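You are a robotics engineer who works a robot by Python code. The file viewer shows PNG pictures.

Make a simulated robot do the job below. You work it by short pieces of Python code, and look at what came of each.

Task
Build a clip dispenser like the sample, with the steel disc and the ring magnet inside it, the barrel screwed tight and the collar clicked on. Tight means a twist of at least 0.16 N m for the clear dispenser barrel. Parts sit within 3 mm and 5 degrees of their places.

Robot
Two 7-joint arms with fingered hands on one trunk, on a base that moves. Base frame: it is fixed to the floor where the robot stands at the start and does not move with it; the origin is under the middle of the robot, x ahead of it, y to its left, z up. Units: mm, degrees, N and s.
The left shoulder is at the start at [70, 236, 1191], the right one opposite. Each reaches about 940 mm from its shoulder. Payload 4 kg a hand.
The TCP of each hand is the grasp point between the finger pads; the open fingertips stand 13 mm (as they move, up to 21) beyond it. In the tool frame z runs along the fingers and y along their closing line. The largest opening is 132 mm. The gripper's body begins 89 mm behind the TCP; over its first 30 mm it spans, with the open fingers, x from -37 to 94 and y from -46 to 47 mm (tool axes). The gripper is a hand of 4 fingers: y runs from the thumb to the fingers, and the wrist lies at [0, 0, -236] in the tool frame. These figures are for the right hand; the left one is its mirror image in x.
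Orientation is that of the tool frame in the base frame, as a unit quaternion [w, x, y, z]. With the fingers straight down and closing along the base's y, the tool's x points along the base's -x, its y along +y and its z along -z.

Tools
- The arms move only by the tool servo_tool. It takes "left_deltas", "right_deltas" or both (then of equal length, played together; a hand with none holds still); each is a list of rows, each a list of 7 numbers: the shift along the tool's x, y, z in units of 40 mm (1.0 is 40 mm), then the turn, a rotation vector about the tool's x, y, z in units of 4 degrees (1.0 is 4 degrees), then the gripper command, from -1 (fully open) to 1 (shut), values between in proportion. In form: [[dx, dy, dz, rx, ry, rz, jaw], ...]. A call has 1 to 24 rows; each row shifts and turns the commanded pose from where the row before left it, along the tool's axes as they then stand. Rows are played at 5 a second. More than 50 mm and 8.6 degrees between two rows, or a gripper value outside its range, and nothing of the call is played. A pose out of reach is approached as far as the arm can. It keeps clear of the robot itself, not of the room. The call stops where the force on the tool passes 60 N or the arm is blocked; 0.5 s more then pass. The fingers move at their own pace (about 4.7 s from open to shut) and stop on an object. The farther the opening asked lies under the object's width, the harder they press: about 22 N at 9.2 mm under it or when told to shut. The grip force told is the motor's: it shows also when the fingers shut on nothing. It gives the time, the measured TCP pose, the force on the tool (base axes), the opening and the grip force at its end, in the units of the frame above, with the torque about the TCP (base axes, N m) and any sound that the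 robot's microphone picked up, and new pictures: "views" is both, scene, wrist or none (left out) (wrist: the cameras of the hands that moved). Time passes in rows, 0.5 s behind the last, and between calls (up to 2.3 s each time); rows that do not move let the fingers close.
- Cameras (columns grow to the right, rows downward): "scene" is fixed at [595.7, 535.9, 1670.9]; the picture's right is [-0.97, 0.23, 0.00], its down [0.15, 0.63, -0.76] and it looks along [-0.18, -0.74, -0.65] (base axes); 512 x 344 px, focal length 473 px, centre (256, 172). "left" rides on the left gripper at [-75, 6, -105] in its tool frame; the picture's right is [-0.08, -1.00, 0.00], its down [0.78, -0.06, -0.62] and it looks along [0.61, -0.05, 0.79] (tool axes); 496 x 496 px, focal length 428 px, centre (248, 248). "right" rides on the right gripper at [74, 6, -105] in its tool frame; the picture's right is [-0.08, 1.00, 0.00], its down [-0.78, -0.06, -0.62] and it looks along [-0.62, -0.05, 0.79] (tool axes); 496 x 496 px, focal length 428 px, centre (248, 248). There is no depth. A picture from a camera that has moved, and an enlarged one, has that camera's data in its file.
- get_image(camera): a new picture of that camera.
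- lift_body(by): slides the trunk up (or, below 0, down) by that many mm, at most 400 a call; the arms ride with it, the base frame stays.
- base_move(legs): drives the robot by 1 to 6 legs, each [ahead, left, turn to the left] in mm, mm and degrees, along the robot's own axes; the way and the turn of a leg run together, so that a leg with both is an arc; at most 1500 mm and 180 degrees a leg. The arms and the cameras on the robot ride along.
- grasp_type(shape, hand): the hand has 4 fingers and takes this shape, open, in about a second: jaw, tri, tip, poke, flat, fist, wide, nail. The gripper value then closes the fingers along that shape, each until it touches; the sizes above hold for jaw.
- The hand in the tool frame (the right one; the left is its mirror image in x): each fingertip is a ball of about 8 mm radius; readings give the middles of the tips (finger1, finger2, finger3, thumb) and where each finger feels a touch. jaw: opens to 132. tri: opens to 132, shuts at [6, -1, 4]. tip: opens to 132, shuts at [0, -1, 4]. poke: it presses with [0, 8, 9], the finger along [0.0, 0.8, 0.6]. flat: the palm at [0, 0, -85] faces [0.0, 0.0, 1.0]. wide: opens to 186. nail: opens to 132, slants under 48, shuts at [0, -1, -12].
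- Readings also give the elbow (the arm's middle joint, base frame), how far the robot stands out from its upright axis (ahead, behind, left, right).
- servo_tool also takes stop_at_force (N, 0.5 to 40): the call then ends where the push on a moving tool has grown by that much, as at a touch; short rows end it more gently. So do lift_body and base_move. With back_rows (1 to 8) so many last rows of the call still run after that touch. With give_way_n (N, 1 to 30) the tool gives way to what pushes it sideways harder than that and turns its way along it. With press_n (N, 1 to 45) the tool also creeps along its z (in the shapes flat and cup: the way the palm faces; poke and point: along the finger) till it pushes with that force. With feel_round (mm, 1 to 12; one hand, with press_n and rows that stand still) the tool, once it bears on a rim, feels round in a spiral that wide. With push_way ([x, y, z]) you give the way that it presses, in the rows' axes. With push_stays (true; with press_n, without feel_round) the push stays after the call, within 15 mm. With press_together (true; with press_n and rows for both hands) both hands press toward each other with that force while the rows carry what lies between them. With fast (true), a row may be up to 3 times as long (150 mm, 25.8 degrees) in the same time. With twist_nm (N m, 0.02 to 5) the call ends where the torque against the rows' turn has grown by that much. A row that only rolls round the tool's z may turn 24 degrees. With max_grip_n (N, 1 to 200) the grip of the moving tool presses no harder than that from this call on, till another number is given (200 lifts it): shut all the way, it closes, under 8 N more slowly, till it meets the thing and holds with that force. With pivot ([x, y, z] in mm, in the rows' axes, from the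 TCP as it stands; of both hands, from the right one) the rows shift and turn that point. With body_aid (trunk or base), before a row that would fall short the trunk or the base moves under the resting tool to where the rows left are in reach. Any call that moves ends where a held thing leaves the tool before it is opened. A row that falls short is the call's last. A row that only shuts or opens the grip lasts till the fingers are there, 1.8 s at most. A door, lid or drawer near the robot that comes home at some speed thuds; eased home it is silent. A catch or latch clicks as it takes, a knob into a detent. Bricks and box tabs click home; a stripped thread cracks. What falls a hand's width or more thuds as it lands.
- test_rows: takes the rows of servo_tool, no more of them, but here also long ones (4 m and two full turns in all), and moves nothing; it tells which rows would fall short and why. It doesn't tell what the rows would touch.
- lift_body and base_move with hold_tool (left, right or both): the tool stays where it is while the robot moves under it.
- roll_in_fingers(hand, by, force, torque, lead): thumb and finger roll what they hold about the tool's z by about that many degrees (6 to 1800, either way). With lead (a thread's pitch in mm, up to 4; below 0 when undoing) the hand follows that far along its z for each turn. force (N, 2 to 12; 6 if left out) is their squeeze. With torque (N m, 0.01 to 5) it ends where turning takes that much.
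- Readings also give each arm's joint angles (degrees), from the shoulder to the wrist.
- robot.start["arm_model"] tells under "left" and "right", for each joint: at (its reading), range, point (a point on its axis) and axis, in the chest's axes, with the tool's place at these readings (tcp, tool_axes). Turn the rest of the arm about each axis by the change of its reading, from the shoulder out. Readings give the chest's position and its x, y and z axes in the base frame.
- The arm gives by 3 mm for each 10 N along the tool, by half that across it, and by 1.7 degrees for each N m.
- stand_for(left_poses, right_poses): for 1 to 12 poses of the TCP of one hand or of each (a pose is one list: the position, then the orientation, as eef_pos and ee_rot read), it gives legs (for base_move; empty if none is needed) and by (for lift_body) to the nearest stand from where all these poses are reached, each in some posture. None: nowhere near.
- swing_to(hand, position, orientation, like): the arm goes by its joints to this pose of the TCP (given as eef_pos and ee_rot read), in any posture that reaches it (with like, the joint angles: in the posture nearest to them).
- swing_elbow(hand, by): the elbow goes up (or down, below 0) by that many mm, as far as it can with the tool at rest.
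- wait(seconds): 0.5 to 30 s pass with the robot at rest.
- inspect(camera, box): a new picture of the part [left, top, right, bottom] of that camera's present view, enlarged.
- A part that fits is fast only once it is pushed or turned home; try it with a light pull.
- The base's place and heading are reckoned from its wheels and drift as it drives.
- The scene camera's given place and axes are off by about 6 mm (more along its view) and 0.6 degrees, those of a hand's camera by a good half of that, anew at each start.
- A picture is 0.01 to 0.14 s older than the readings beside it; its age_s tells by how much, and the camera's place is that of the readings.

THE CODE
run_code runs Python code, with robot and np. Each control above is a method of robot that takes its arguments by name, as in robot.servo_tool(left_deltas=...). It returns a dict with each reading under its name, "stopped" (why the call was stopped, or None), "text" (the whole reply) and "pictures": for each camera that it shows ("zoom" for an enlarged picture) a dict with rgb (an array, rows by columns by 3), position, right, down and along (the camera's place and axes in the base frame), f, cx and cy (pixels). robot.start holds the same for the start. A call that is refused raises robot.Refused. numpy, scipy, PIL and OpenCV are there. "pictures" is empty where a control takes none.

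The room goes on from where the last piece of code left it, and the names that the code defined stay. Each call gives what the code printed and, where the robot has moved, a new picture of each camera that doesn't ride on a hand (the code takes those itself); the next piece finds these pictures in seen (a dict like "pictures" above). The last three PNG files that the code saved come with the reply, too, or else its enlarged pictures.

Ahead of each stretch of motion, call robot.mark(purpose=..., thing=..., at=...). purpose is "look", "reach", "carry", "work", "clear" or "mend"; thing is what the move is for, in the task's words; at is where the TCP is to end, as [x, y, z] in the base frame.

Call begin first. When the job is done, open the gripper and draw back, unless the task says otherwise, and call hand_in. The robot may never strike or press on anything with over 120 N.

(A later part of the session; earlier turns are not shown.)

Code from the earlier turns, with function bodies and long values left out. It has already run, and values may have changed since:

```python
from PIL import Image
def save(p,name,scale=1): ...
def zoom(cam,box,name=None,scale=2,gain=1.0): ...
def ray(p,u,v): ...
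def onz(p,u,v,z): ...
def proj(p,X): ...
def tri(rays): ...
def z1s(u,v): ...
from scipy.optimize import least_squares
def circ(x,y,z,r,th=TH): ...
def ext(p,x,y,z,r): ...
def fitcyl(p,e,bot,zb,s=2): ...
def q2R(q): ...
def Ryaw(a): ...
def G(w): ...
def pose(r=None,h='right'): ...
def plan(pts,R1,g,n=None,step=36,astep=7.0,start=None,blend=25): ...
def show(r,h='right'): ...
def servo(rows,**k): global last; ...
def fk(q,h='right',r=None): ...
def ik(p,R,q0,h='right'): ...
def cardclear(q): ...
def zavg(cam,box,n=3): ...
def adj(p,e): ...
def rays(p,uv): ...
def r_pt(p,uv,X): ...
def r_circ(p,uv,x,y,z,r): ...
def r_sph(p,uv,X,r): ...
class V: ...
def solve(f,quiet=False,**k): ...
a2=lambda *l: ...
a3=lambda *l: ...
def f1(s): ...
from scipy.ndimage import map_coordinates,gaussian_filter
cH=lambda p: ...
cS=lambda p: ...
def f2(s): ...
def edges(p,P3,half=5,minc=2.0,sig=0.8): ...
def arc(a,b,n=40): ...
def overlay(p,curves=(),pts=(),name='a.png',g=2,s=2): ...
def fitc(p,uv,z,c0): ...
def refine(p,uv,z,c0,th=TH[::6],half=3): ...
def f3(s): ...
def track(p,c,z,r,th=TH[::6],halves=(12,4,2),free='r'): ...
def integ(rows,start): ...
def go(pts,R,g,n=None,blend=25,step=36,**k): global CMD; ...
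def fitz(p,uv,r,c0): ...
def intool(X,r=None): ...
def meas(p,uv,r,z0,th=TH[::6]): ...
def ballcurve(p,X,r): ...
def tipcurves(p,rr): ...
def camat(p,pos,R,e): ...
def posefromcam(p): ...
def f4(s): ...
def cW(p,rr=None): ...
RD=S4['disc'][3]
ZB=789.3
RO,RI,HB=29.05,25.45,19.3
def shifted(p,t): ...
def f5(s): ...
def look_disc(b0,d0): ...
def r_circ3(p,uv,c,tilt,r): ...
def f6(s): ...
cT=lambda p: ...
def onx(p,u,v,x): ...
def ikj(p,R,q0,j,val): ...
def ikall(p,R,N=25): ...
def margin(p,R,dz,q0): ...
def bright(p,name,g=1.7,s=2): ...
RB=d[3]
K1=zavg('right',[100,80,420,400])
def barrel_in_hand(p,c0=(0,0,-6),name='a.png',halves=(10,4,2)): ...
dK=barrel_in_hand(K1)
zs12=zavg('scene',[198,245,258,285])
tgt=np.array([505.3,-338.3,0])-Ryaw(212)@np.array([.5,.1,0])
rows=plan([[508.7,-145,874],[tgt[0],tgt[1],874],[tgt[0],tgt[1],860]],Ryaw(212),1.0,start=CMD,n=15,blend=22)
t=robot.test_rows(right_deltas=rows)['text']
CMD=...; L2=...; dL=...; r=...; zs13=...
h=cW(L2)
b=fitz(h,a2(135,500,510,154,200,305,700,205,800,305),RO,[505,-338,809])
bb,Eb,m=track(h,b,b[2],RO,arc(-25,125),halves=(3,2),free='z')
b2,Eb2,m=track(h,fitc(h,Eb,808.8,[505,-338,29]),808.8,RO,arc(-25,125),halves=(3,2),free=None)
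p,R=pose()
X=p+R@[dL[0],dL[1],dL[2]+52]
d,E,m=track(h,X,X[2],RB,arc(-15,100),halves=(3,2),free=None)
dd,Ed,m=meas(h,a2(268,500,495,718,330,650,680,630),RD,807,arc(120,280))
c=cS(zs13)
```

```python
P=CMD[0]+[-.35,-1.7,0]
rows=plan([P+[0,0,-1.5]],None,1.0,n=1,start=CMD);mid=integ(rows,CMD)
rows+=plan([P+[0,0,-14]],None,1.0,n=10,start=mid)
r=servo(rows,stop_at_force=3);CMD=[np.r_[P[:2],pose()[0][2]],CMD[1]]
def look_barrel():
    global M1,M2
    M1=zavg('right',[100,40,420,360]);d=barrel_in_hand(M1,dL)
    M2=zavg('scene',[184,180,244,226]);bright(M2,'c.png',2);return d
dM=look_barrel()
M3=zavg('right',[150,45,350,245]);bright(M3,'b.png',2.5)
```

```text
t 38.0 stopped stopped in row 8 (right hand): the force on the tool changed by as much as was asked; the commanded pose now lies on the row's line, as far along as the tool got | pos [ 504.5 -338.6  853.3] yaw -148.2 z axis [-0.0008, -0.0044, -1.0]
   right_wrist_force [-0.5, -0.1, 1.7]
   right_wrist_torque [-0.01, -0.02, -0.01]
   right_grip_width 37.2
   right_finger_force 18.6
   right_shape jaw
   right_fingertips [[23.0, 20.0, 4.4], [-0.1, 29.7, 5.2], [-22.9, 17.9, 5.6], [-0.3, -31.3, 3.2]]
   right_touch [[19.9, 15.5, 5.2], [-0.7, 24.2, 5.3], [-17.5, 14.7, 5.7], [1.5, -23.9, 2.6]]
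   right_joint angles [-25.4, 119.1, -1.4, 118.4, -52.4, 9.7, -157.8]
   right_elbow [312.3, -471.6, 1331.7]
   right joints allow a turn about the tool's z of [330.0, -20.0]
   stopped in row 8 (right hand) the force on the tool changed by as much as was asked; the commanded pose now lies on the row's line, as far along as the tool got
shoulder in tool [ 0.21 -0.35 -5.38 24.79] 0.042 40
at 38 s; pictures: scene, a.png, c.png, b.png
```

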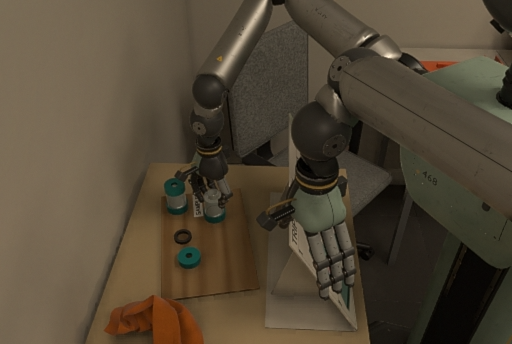

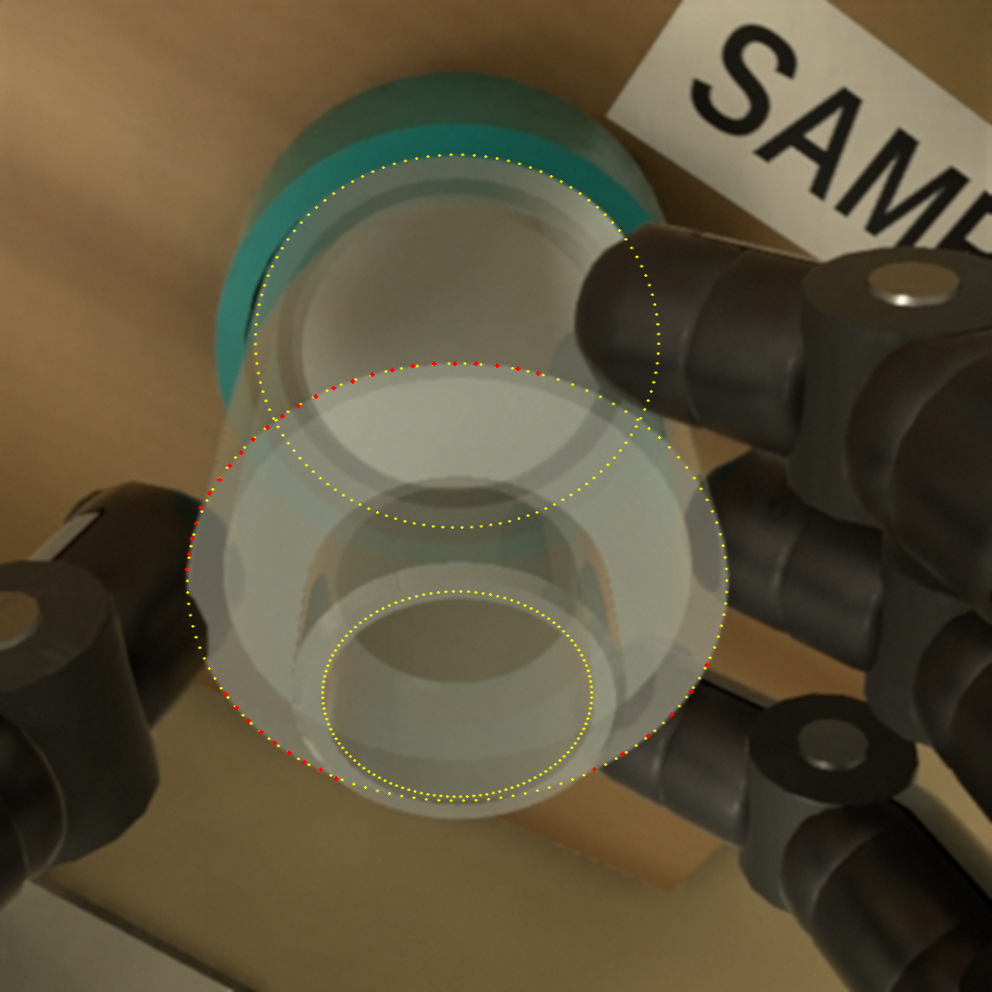

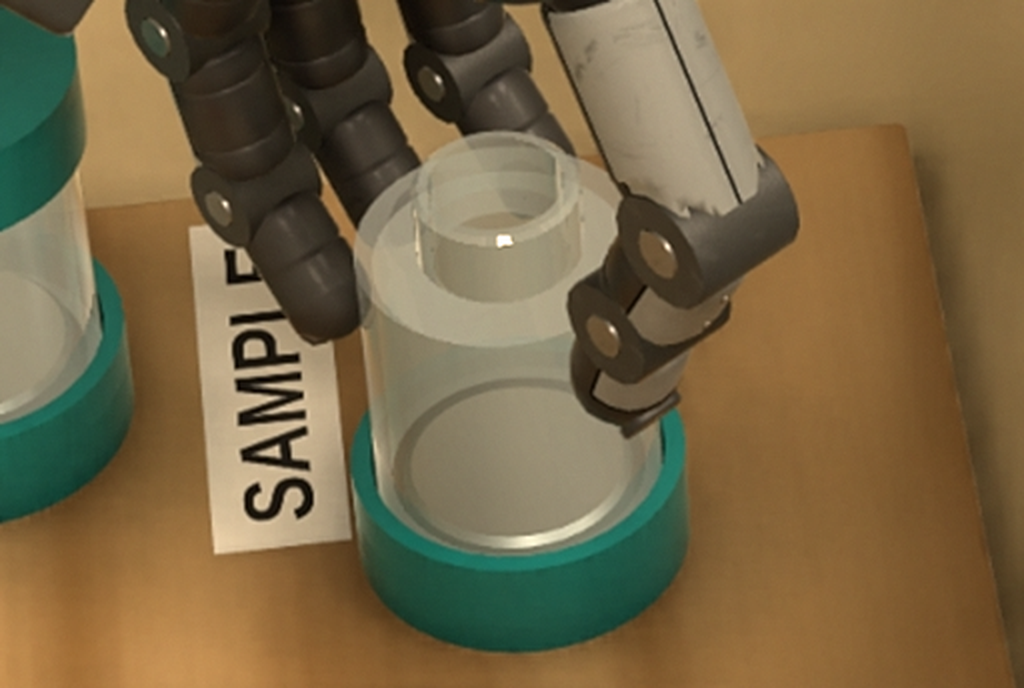

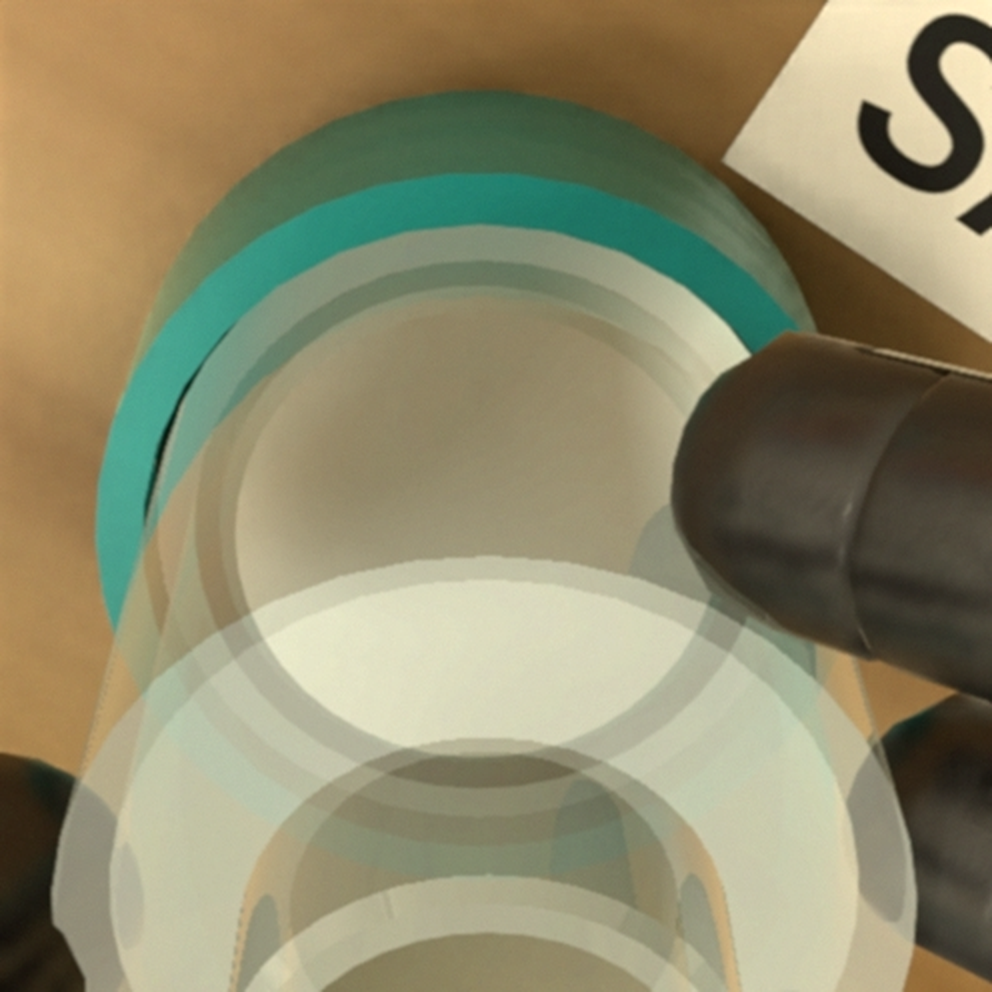

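```python
def unwrap(p,b,a0,a1,r=RO,z0=None,z1=None):
    z0=ZB if z0 is None else z0;z1=ZB+HB if z1 is None else z1
    th=np.radians(np.arange(a0,a1,.2));zz=np.arange(z1,z0,-.1)
    P=np.stack([circ(b[0],b[1],z,r,th) for z in zz]);q=proj(p,P)
    g=map_coordinates(np.asarray(p['rgb'],np.float32).mean(2),[q[...,1]-.5,q[...,0]-.5],order=3)
    g=gaussian_filter(g,2)/gaussian_filter(g,25);return np.clip(128+(g-1)*900,0,255).astype(np.uint8)
def basestrip():
    c=cS(zavg('scene',[196,200,233,225],12));b,E,m=track(c,BS,ZB,RO,arc(25,150),halves=(10,4,2),free=None);print('base (scene)',b[:2],m);return unwrap(c,b,5,165)
BS=[506,-337.5];strips=[basestrip()]
robot.mark(purpose='work',thing='clear dispenser barrel',at=[505,-338,847])
rows=[[0,0,0,0,0,a/4,1] for a in (8,16,20,20,20,20,18)]
r=servo(rows,press_n=8,twist_nm=0.2,pivot=[.2,-.3,0])
dM=look_barrel();strips.append(basestrip());Image.fromarray(np.vstack(strips)).save('b.png')
p,R=pose();print('barrel bottom z',p[2]-dM[2]-52)
```

```text
base (scene) [ 505.73 -337.24] 0.027
t 39.9 stopped None | pos [ 505.  -338.   850.7] yaw 90.0 z axis [-0.0028, -0.0028, -1.0]
   right_wrist_force [-2.0, 0.3, 4.9]
   right_wrist_torque [0.01, 0.1, 0.0]
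   right_grip_width 36.7
   right_finger_force 22.1
   right_shape jaw
   right_fingertips [[23.0, 20.0, 4.4], [-0.1, 29.7, 5.2], [-22.9, 17.9, 5.6], [-0.3, -31.3, 3.2]]
   right_touch [[19.5, 15.1, 5.6], [-1.0, 23.7, 5.5], [-18.6, 15.3, 5.5], [1.5, -24.0, 3.6]]
   right_joint angles [-28.4, 109.6, 9.3, 116.9, -64.5, 6.2, -39.4]
   right_elbow [303.1, -500.7, 1284.4]
   right joints allow a turn about the tool's z of [210.0, -140.0]
shoulder in tool [ 0.61 -0.25 -6.14 24.79] 0.028 40
base (scene) [ 506.3  -337.24] 0.023
barrel bottom z 804.8408769942995
at 40 s; pictures: scene, a.png, c.png, b.png
```

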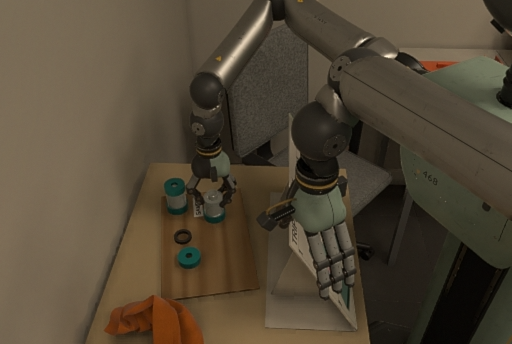

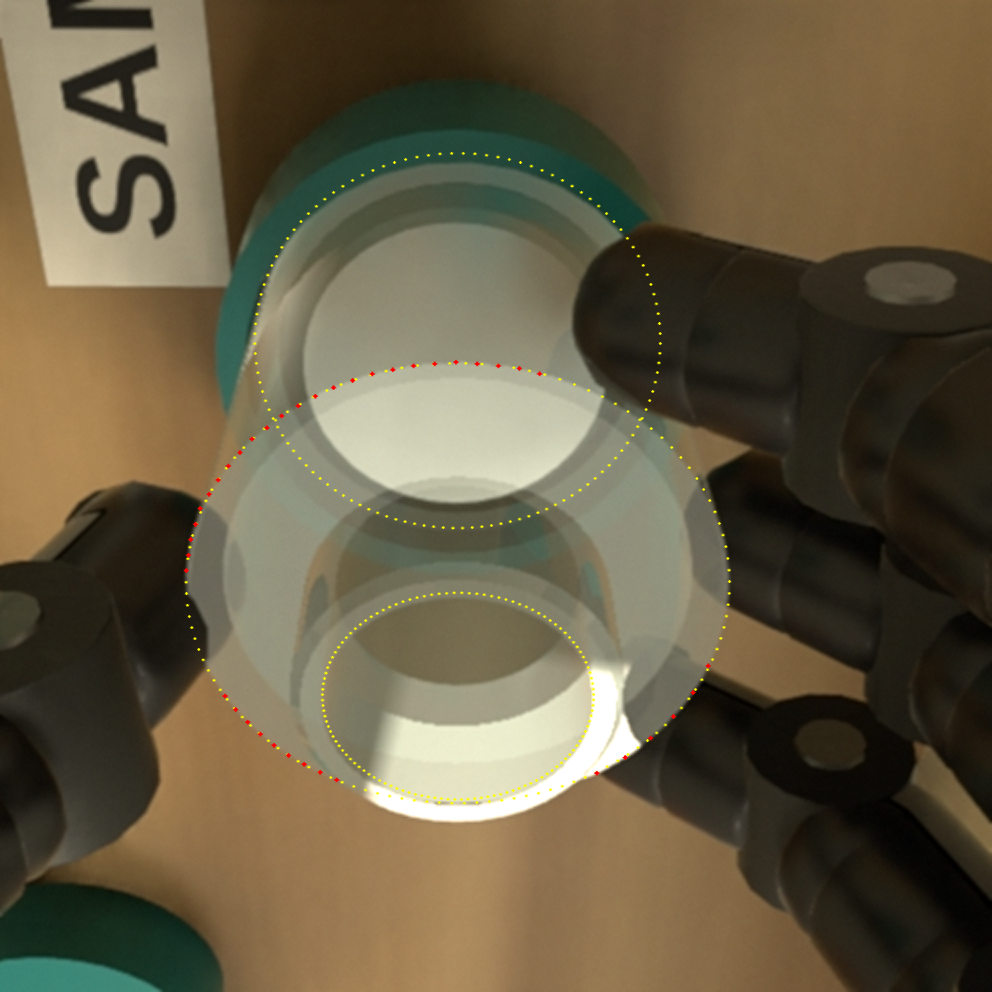

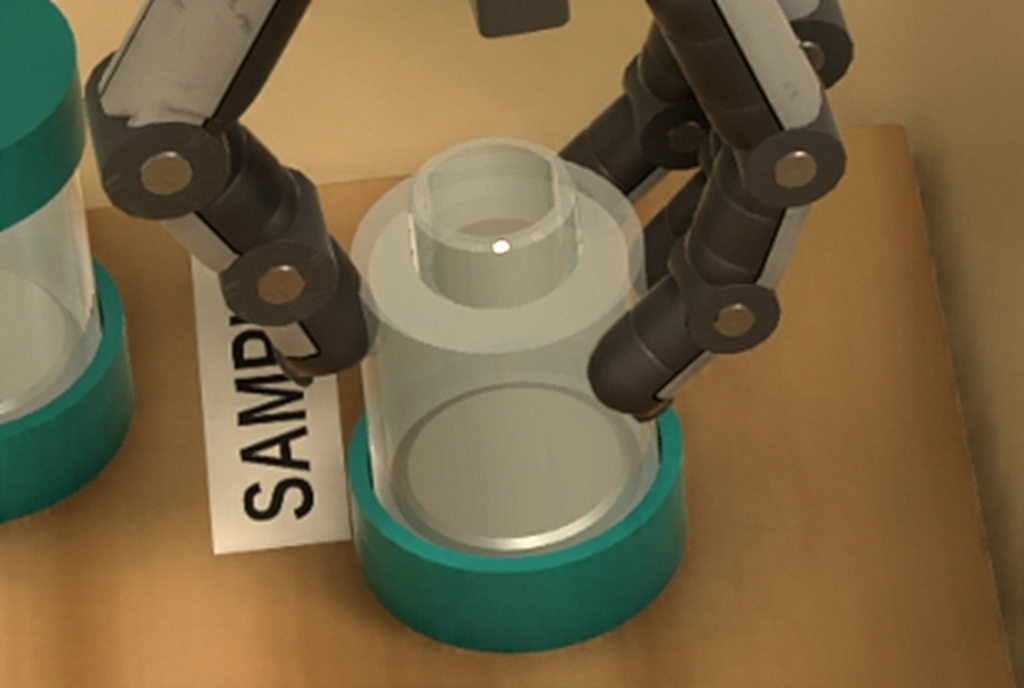

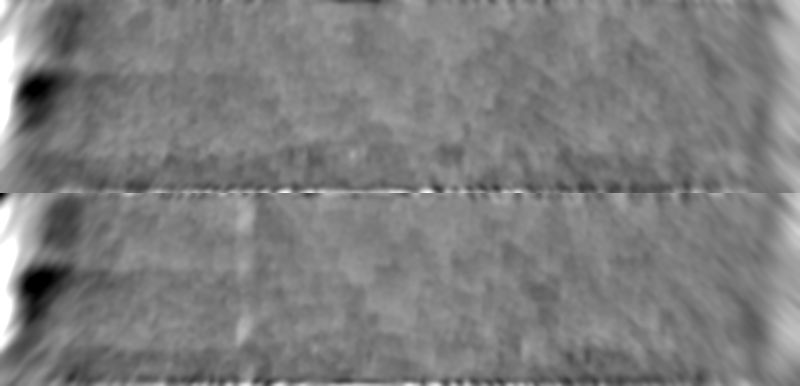

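```python
def shoulder_h(c,z0):
    c=cS(c);b,E,m=track(c,BS,ZB,RO,arc(25,150),halves=(10,4,2),free=None);z=ZB+z0
    for h in (7,3,2):
        E=edges(c,circ(b[0],b[1],z,RB,arc(45,110,30)),h);z=least_squares(lambda v:r_circ(c,E,b[0],b[1],v[0],RB),[z],loss='cauchy',f_scale=.3).x[0]
    return b[:2],round(z-ZB,2)
print('before',shoulder_h(M2,68))
rows=[[0,0,0,0,0,a/4,1] for a in (12,20,20,20,20,20,20,20,20,18,12)]
r=servo(rows,press_n=8,twist_nm=0.2,pivot=[.2,-.3,0])
dM=look_barrel();print('after',shoulder_h(M2,66))
p,R=pose();print('barrel bottom z',p[2]-dM[2]-52)
```

```text
before (array([ 506.41, -337.34]), np.float64(67.41))
t 42.7 stopped None | pos [ 507.  -339.4  849. ] yaw -112.0 z axis [0.0028, -0.0005, -1.0]
   right_wrist_force [-0.5, -0.8, 5.2]
   right_wrist_torque [-0.01, -0.02, 0.07]
   right_grip_width 36.7
   right_finger_force 22.6
   right_shape jaw
   right_fingertips [[22.3, 18.7, 4.7], [0.0, 28.3, 5.7], [-22.9, 17.9, 5.6], [-0.3, -31.3, 3.2]]
   right_touch [[20.0, 14.7, 5.2], [-1.1, 23.9, 4.6], [-18.8, 16.3, 5.3], [0.9, -23.9, 2.7]]
   right_joint angles [-34.7, 102.7, 20.9, 116.2, -72.4, 2.7, 160.5]
   right_elbow [294.6, -509.7, 1249.4]
   right joints allow a turn about the tool's z of [10.0, -340.0]
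shoulder in tool [ 0.46 -0.44 -6.07 24.79] 0.033 39
after (array([ 506.71, -337.18]), np.float64(65.61))
barrel bottom z 803.0688029170751
at 43 s; pictures: scene, a.png, c.png
```

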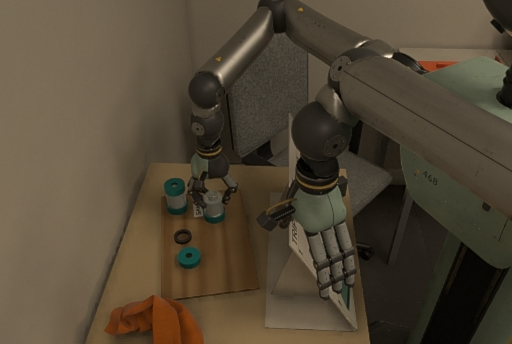

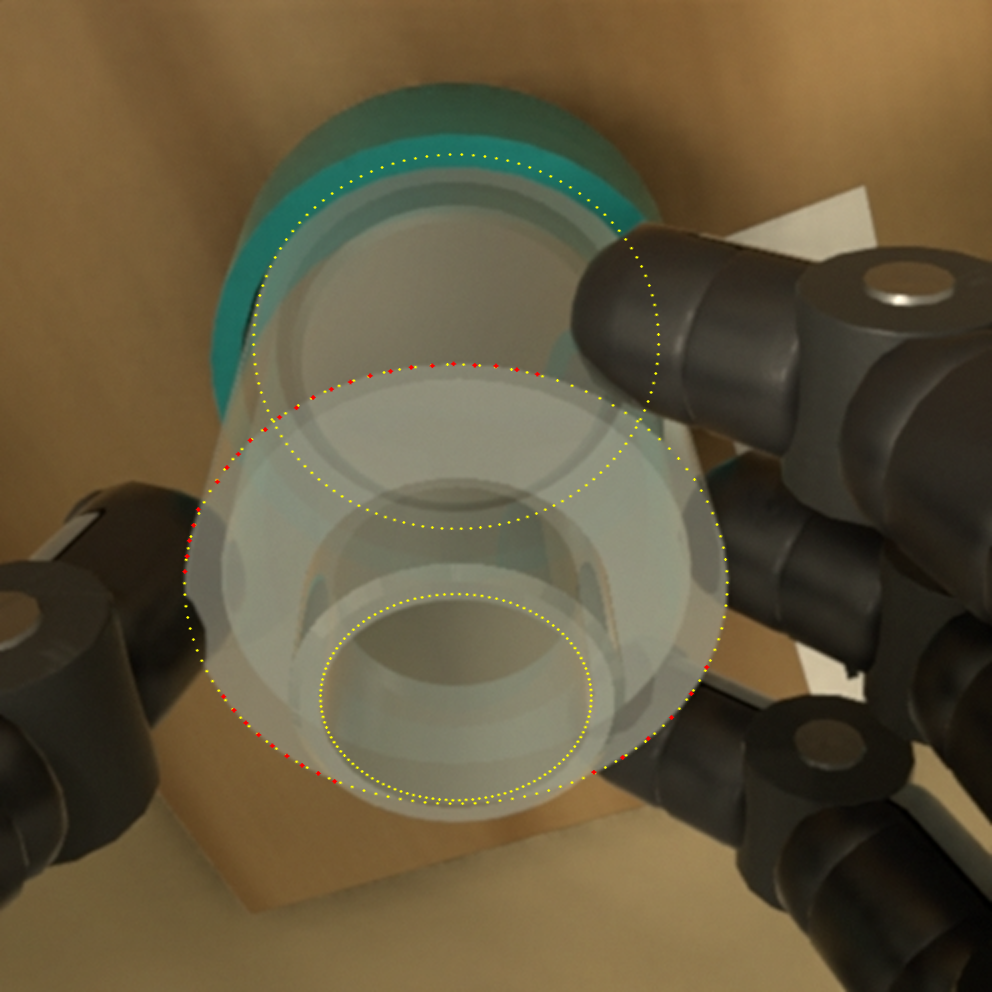

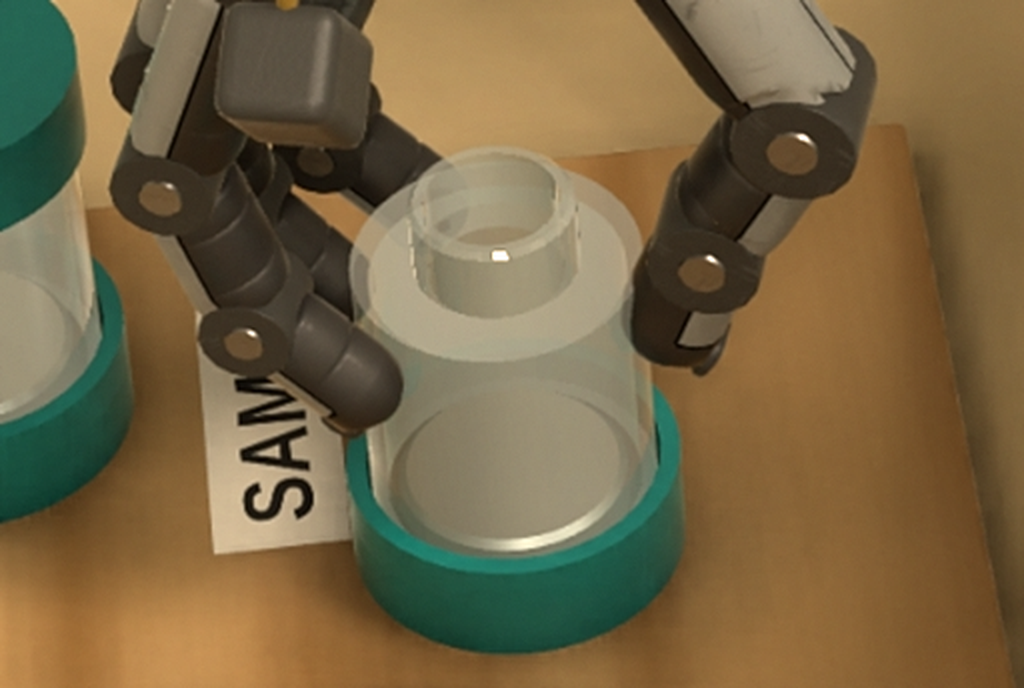

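```python
g=G(55)
rows=[[0,0,0,0,0,0,g]]+[[0,0,(-1.2/40 if i==0 else 0),0,0,-a/4,g] for i,a in enumerate([8,18]+[23.5]*12+[14,8])]
print(robot.test_rows(right_deltas=rows)['text'])
r=servo(rows)
N1=zavg('right',[100,40,420,360]);dN=barrel_in_hand(N1,dM,halves=(16,6,2))
```

```text
every row is in reach
right fingertips at the last pose, as now bent (base frame): [[535.0, -340.0, 842.0], [523.0, -362.0, 842.0], [498.0, -368.0, 842.0], [486.0, -315.0, 844.0]]
t 47.6 stopped None | pos [ 505.1 -339.3  847.5] yaw -141.7 z axis [-0.0012, -0.0025, -1.0]
   right_wrist_force [0.3, 0.0, 0.2]
   right_wrist_torque [-0.01, 0.01, 0.03]
   right_grip_width 56.6
   right_finger_force 0.0
   right_shape jaw
   right_fingertips [[22.9, 35.1, 5.4], [-0.8, 36.4, 4.5], [-22.9, 36.1, 5.2], [0.8, -37.5, 3.6]]
   right_joint angles [-27.2, 126.6, -6.9, 118.7, -42.1, 11.8, -161.5]
   right_elbow [325.3, -445.0, 1360.5]
   right joints allow a turn about the tool's z of [340.0, -10.0]
shoulder in tool [ 0.89 -0.72 -7.89 24.79] 0.035 39
at 48 s; pictures: scene, a.png
```

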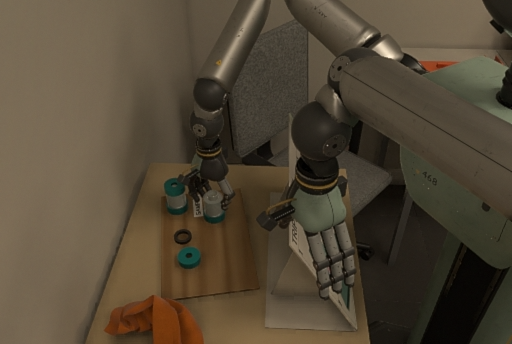

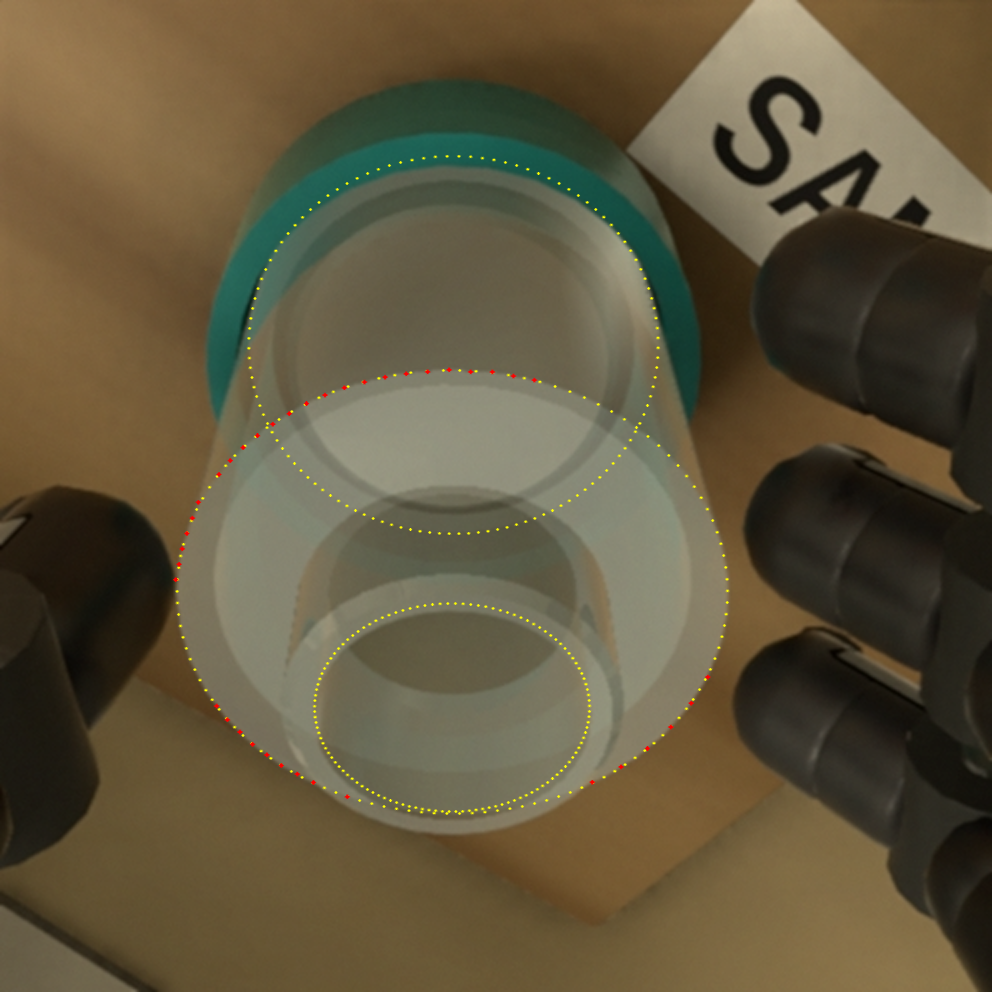

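```python
r=servo([[0,0,0,0,0,0,1]])
rows=[[0,0,0,0,0,a/4,1] for a in [8,16]+[20]*7+[16,14,12,12,10,10]]
r=servo(rows,press_n=10,twist_nm=0.11,pivot=[.3,-.4,0])
dL=dN;dM=look_barrel();print('after',shoulder_h(M2,64))
p,R=pose();print('barrel bottom z',p[2]-dM[2]-52)
```

```text
t 49.6 stopped None | pos [ 505.3 -339.4  847.8] yaw -141.8 z axis [-0.0006, -0.0044, -1.0]
   left_mean force [0.04, -0.05, -0.1]
   right_wrist_force [0.2, -0.8, -0.3]
   right_mean force [0.25, -0.02, 0.23]
   right_wrist_torque [-0.05, -0.05, 0.02]
   right_grip_width 37.6
   right_finger_force 14.9
   right_shape jaw
   right_fingertips [[22.8, 19.9, 5.0], [0.4, 28.3, 4.5], [-22.9, 17.1, 4.6], [0.1, -31.9, 3.0]]
   right_touch [[20.9, 15.6, 5.0], [-0.8, 23.1, 4.2], [-17.6, 14.1, 5.6], [1.3, -25.1, 2.6]]
   right_joint angles [-27.1, 126.6, -6.9, 118.7, -42.2, 11.7, -161.3]
   right_elbow [321.9, -444.9, 1361.5]
   right joints allow a turn about the tool's z of [340.0, -10.0]
t 52.9 stopped stopped in row 14 (right hand): the torque grew by the amount asked; the commanded pose is now the measured one | pos [ 507.1 -337.4  844.8] yaw 10.3 z axis [-0.0004, 0.004, -1.0]
   right_wrist_force [-0.2, -0.2, 1.0]
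   right_wrist_torque [-0.02, -0.02, -0.05]
   right_grip_width 37.2
   right_finger_force 21.9
   right_shape jaw
   right_fingertips [[22.9, 18.7, 4.9], [0.4, 28.3, 4.5], [-23.9, 16.3, 4.8], [0.1, -31.9, 3.0]]
   right_touch [[19.6, 14.7, 5.1], [-0.3, 22.8, 5.1], [-18.2, 13.1, 5.3], [0.7, -25.5, 2.9]]
   right_joint angles [-30.5, 107.9, 11.9, 116.4, -65.4, 5.1, 39.7]
   right_elbow [302.3, -501.0, 1275.0]
   right joints allow a turn about the tool's z of [130.0, -220.0]
   stopped in row 14 (right hand) the torque grew by the amount asked; the commanded pose is now the measured one
shoulder in tool [ 1.04 -1.22 -8.37 24.79] 0.032 39
after (array([ 507.7 , -337.35]), np.float64(63.86))
barrel bottom z 801.1733696574375
at 53 s; pictures: scene, a.png, c.png
```

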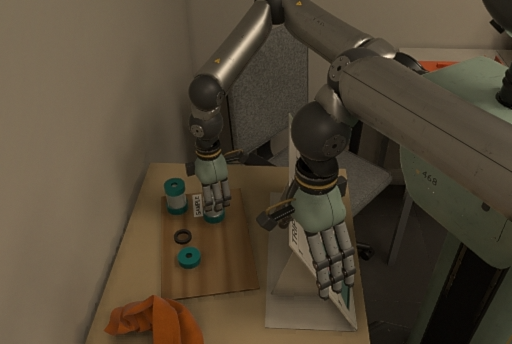

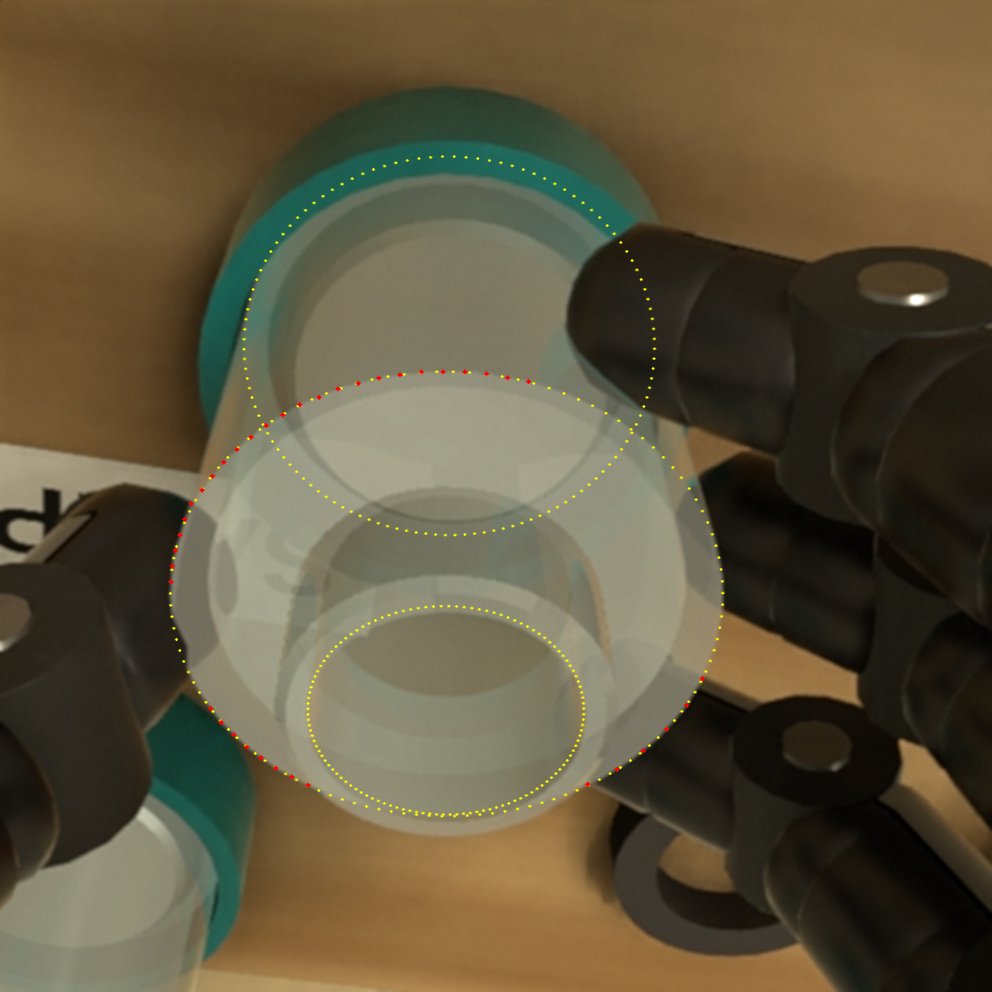

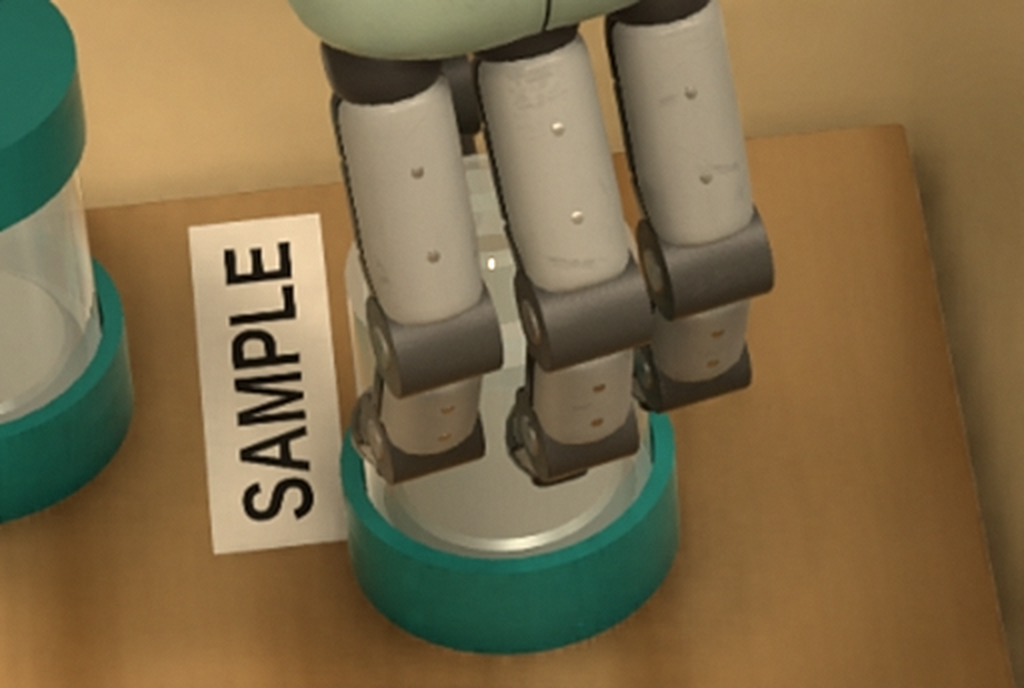

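```python
rows=[[0,0,0,0,0,0,1]]*3+[[0,0,0,0,0,2.5/4,1]]*16
r=servo(rows,press_n=20,twist_nm=0.24,pivot=[.8,-1.1,0],push_stays=True);print([l for l in r['text'].split('\n') if not l.startswith(('left','right'))])
dM=look_barrel()
p,R=pose();print('barrel bottom z',p[2]-dM[2]-52)
```

```text
t 54.5 stopped stopped in row 6 (right hand): the torque grew by the amount asked; the commanded pose is now the measured one | pos [ 507.8 -338.5  844.1] yaw 8.0 z axis [-0.0019, -0.0021, -1.0]
   right_wrist_force [-1.5, -0.4, 3.0]
   right_wrist_torque [0.02, 0.07, 0.01]
   right_grip_width 37.1
   right_finger_force 22.1
   right_shape jaw
   right_fingertips [[22.9, 18.7, 4.9], [0.4, 28.3, 4.5], [-23.3, 15.9, 4.1], [0.1, -31.9, 3.0]]
   right_touch [[20.3, 14.6, 5.1], [-1.4, 23.2, 5.1], [-18.6, 12.8, 3.9], [1.1, -24.7, 2.5]]
   right_joint angles [-31.3, 108.4, 12.3, 116.2, -65.2, 5.2, 42.1]
   right_elbow [303.4, -499.7, 1276.7]
   right joints allow a turn about the tool's z of [130.0, -230.0]
   stopped in row 6 (right hand) the torque grew by the amount asked; the commanded pose is now the measured one
['time_s: 54.5', 'trunk travel left (down, up): [-672.0, 268.0]', 'robot x, y, heading: [0.7, -2.4, 15.6]', 'stands out: [510.0, 288.0, 309.0, 645.0]', 'chest position: [4.1, -1.4, 1191.1]', 'chest axes: [[0.9621, 0.2726, -0.0024], [-0.2726, 0.9621, 0.0016], [0.0028, -0.0009, 1.0]]', 'stopped in row 6 (right hand): the torque grew by the amount asked; the commanded pose is now the measured one']
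shoulder in tool [ 1.2  -1.23 -8.67 24.79] 0.026 39
barrel bottom z 800.7737052660761
at 54 s; pictures: scene, a.png, c.png
```

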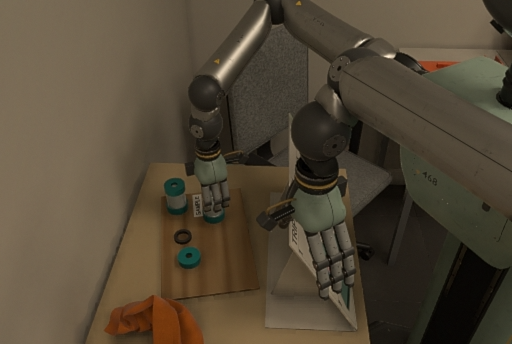

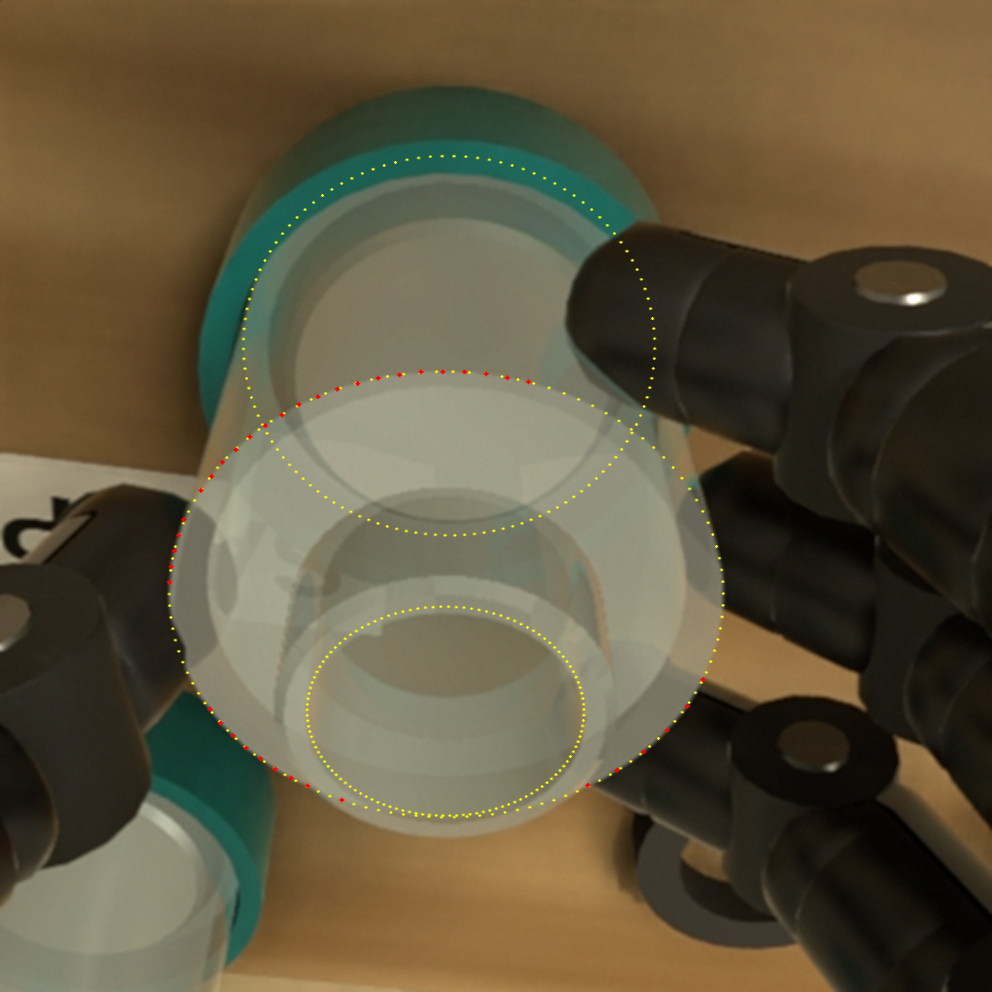

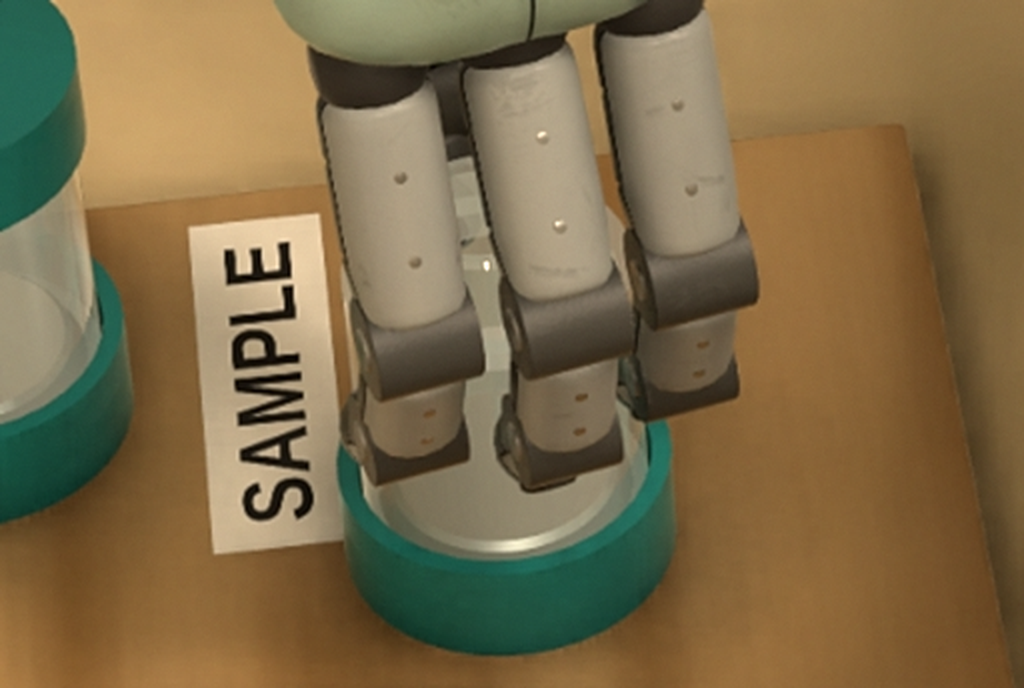

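```python
O0=zavg('right',[150,45,350,245],8);BS=[508.4,-337.3];strips=[basestrip()]
rows=[[0,0,0,0,0,0,1]]*2+[[0,0,0,0,0,2.0/4,1]]*8
r=servo(rows,press_n=9,twist_nm=0.24,pivot=[1.0,-1.2,0],push_stays=True)
O1=zavg('right',[150,45,350,245],8);strips.append(basestrip());Image.fromarray(np.vstack(strips)).save('b.png')
def hp(p):
    g=np.asarray(p['rgb'],np.float32).mean(2);g=gaussian_filter(g,1)/gaussian_filter(g,6);return np.clip(128+(g-1)*1500,0,255).astype(np.uint8)
Image.fromarray(np.vstack([hp(O0)[:240],hp(O1)[:240]])).resize((992,960),Image.LANCZOS).save('a.png')
```

```text
base (scene) [ 508.22 -337.08] 0.027
t 56.4 stopped stopped in row 6 (right hand): the torque grew by the amount asked; the commanded pose is now the measured one | pos [ 507.8 -338.2  844.1] yaw 2.7 z axis [-0.004, -0.0001, -1.0]
   right_wrist_force [-1.2, 0.9, 2.7]
   right_wrist_torque [0.08, 0.05, 0.05]
   right_grip_width 36.7
   right_finger_force 21.9
   right_shape jaw
   right_fingertips [[22.9, 18.7, 4.9], [0.4, 28.3, 4.5], [-23.3, 15.9, 4.1], [0.1, -31.9, 3.0]]
   right_touch [[20.2, 14.6, 4.8], [-1.0, 22.7, 5.2], [-18.8, 13.1, 4.6], [0.2, -25.0, 3.5]]
   right_joint angles [-31.6, 108.3, 12.8, 116.0, -65.4, 5.5, 47.4]
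   right_elbow [304.7, -497.3, 1275.7]
   right joints allow a turn about the tool's z of [120.0, -230.0]
   stopped in row 6 (right hand) the torque grew by the amount asked; the commanded pose is now the measured one
base (scene) [ 508.16 -336.68] 0.04
at 56 s; pictures: scene, b.png, a.png
```

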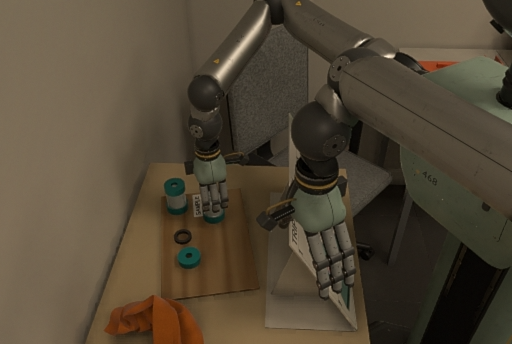

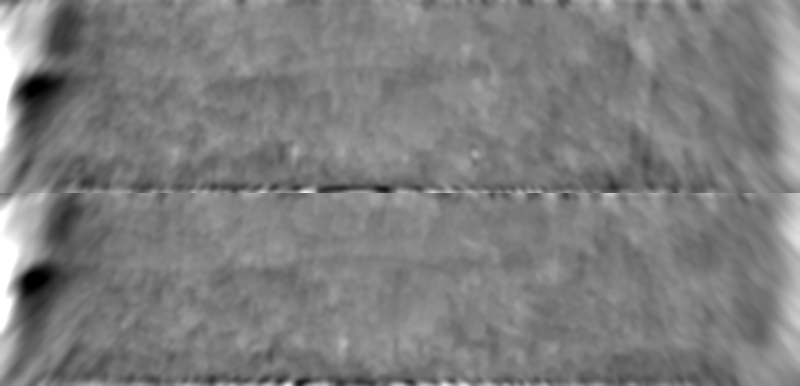

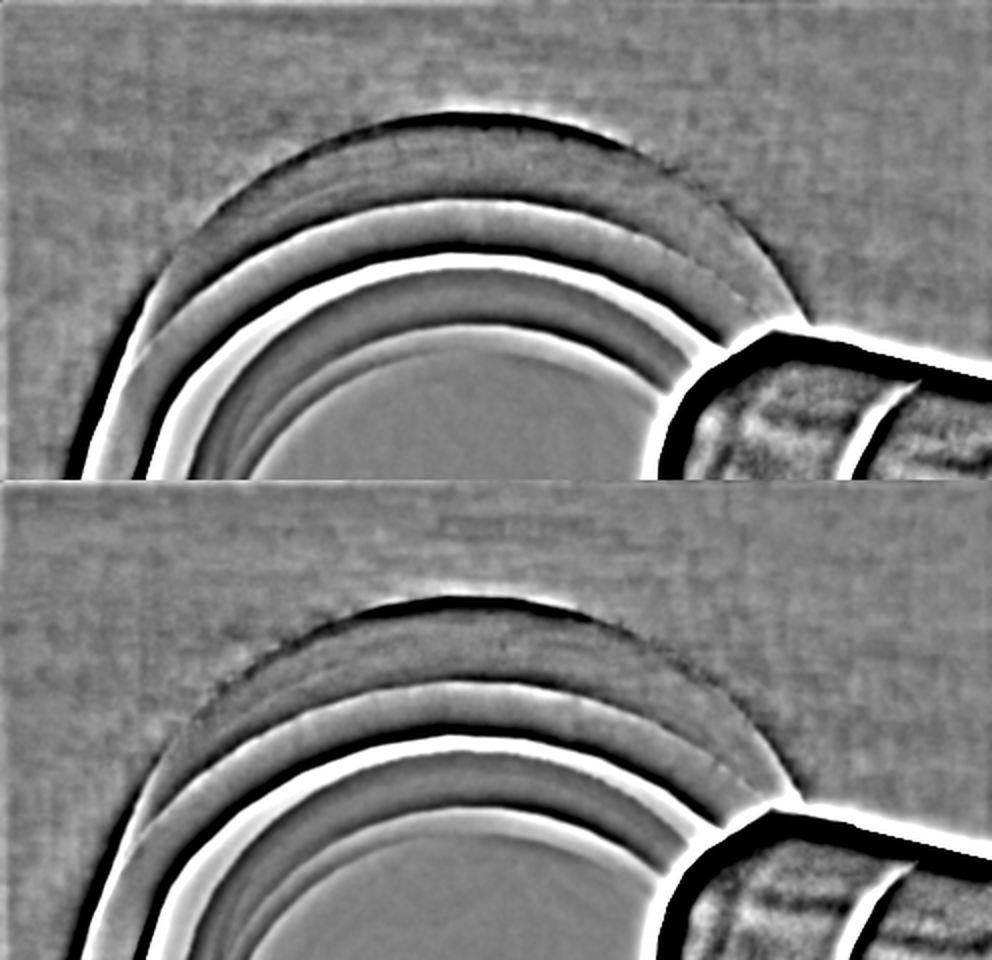

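```python
robot.mark(purpose='clear',thing='clear dispenser barrel',at=[508,-338,885])
r=servo([[0,0,0,0,0,0,G(58)]]);CMD=list(pose())
robot.mark(purpose='reach',thing='ring magnet',at=[595,-280,795])
rows=plan([[508,-338,893],[570,-280,893],[594.6,-280.1,865]],Ryaw(60),G(70),start=CMD,n=12,blend=18)
t=robot.test_rows(right_deltas=rows)['text'];print(t)
if t.startswith('every'):
    r=servo(rows);CMD=integ(rows,CMD)
    P0=zavg('right',[0,0,496,496],1);bright(P0,'a.png',2)
    zs14=zavg('scene',[140,150,290,280]);bright(zs14,'b.png',2)
    p,R=pose()
    for nm,t in [('thumb',[0,-85,13]),('thumb side',[12,-85,13]),('f1',[35,111,0]),('f1 mid',[35,60,0])]:
        X=p+R@t;print(nm,X,'sample',np.hypot(*(X[:2]-[595.5,-391.5])),'work',np.hypot(*(X[:2]-[507.5,-337.5])))
```

```text
t 58.0 stopped None | pos [ 508.2 -336.7  844.3] yaw 2.6 z axis [-0.002, -0.0, -1.0]
   left_mean force [-0.14, 0.09, -0.13]
   right_wrist_force [-0.3, -0.4, 0.4]
   right_mean force [-0.32, -0.02, 1.09]
   right_wrist_torque [-0.01, 0.0, -0.03]
   right_grip_width 59.3
   right_finger_force 0.0
   right_shape jaw
   right_fingertips [[22.5, 38.3, 4.6], [-0.6, 37.3, 5.3], [-23.3, 37.3, 5.1], [0.3, -40.1, 2.7]]
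   right_joint angles [-31.6, 108.2, 12.8, 116.1, -65.3, 5.2, 47.6]
   right_elbow [304.7, -497.3, 1275.7]
   right joints allow a turn about the tool's z of [120.0, -230.0]
every row is in reach
right fingertips at the last pose, as now bent (base frame): [[551.0, -282.0, 859.0], [563.0, -262.0, 859.0], [575.0, -242.0, 859.0], [629.0, -301.0, 861.0]]
t 60.8 stopped None | pos [ 594.8 -280.2  864.4] yaw 59.6 z axis [0.0, 0.0, -1.0]
   right_wrist_force [0.0, -0.4, 0.2]
   right_wrist_torque [0.0, -0.02, -0.02]
   right_grip_width 67.8
   right_finger_force 0.1
   right_shape jaw
   right_fingertips [[23.4, 42.2, 5.1], [0.0, 42.8, 4.7], [-22.2, 42.1, 5.7], [-0.7, -44.0, 3.1]]
   right_joint angles [-45.9, 129.3, 19.9, 102.9, -52.4, 18.4, -1.8]
   right_elbow [381.2, -408.1, 1331.4]
   right joints allow a turn about the tool's z of [180.0, -180.0]
thumb [ 668.11 -323.23  851.4 ] sample 99.66353963405909 work 161.23858279843446
thumb side [ 662.03 -333.58  851.4 ] sample 88.21356318938521 work 154.58105021434557
f1 [ 481.35 -254.2   864.4 ] sample 178.55332623626975 work 87.30968781820764
f1 mid [ 525.34 -280.01  864.4 ] sample 131.72727504002185 work 60.19104531922871
at 61 s; pictures: scene, a.png, b.png
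```

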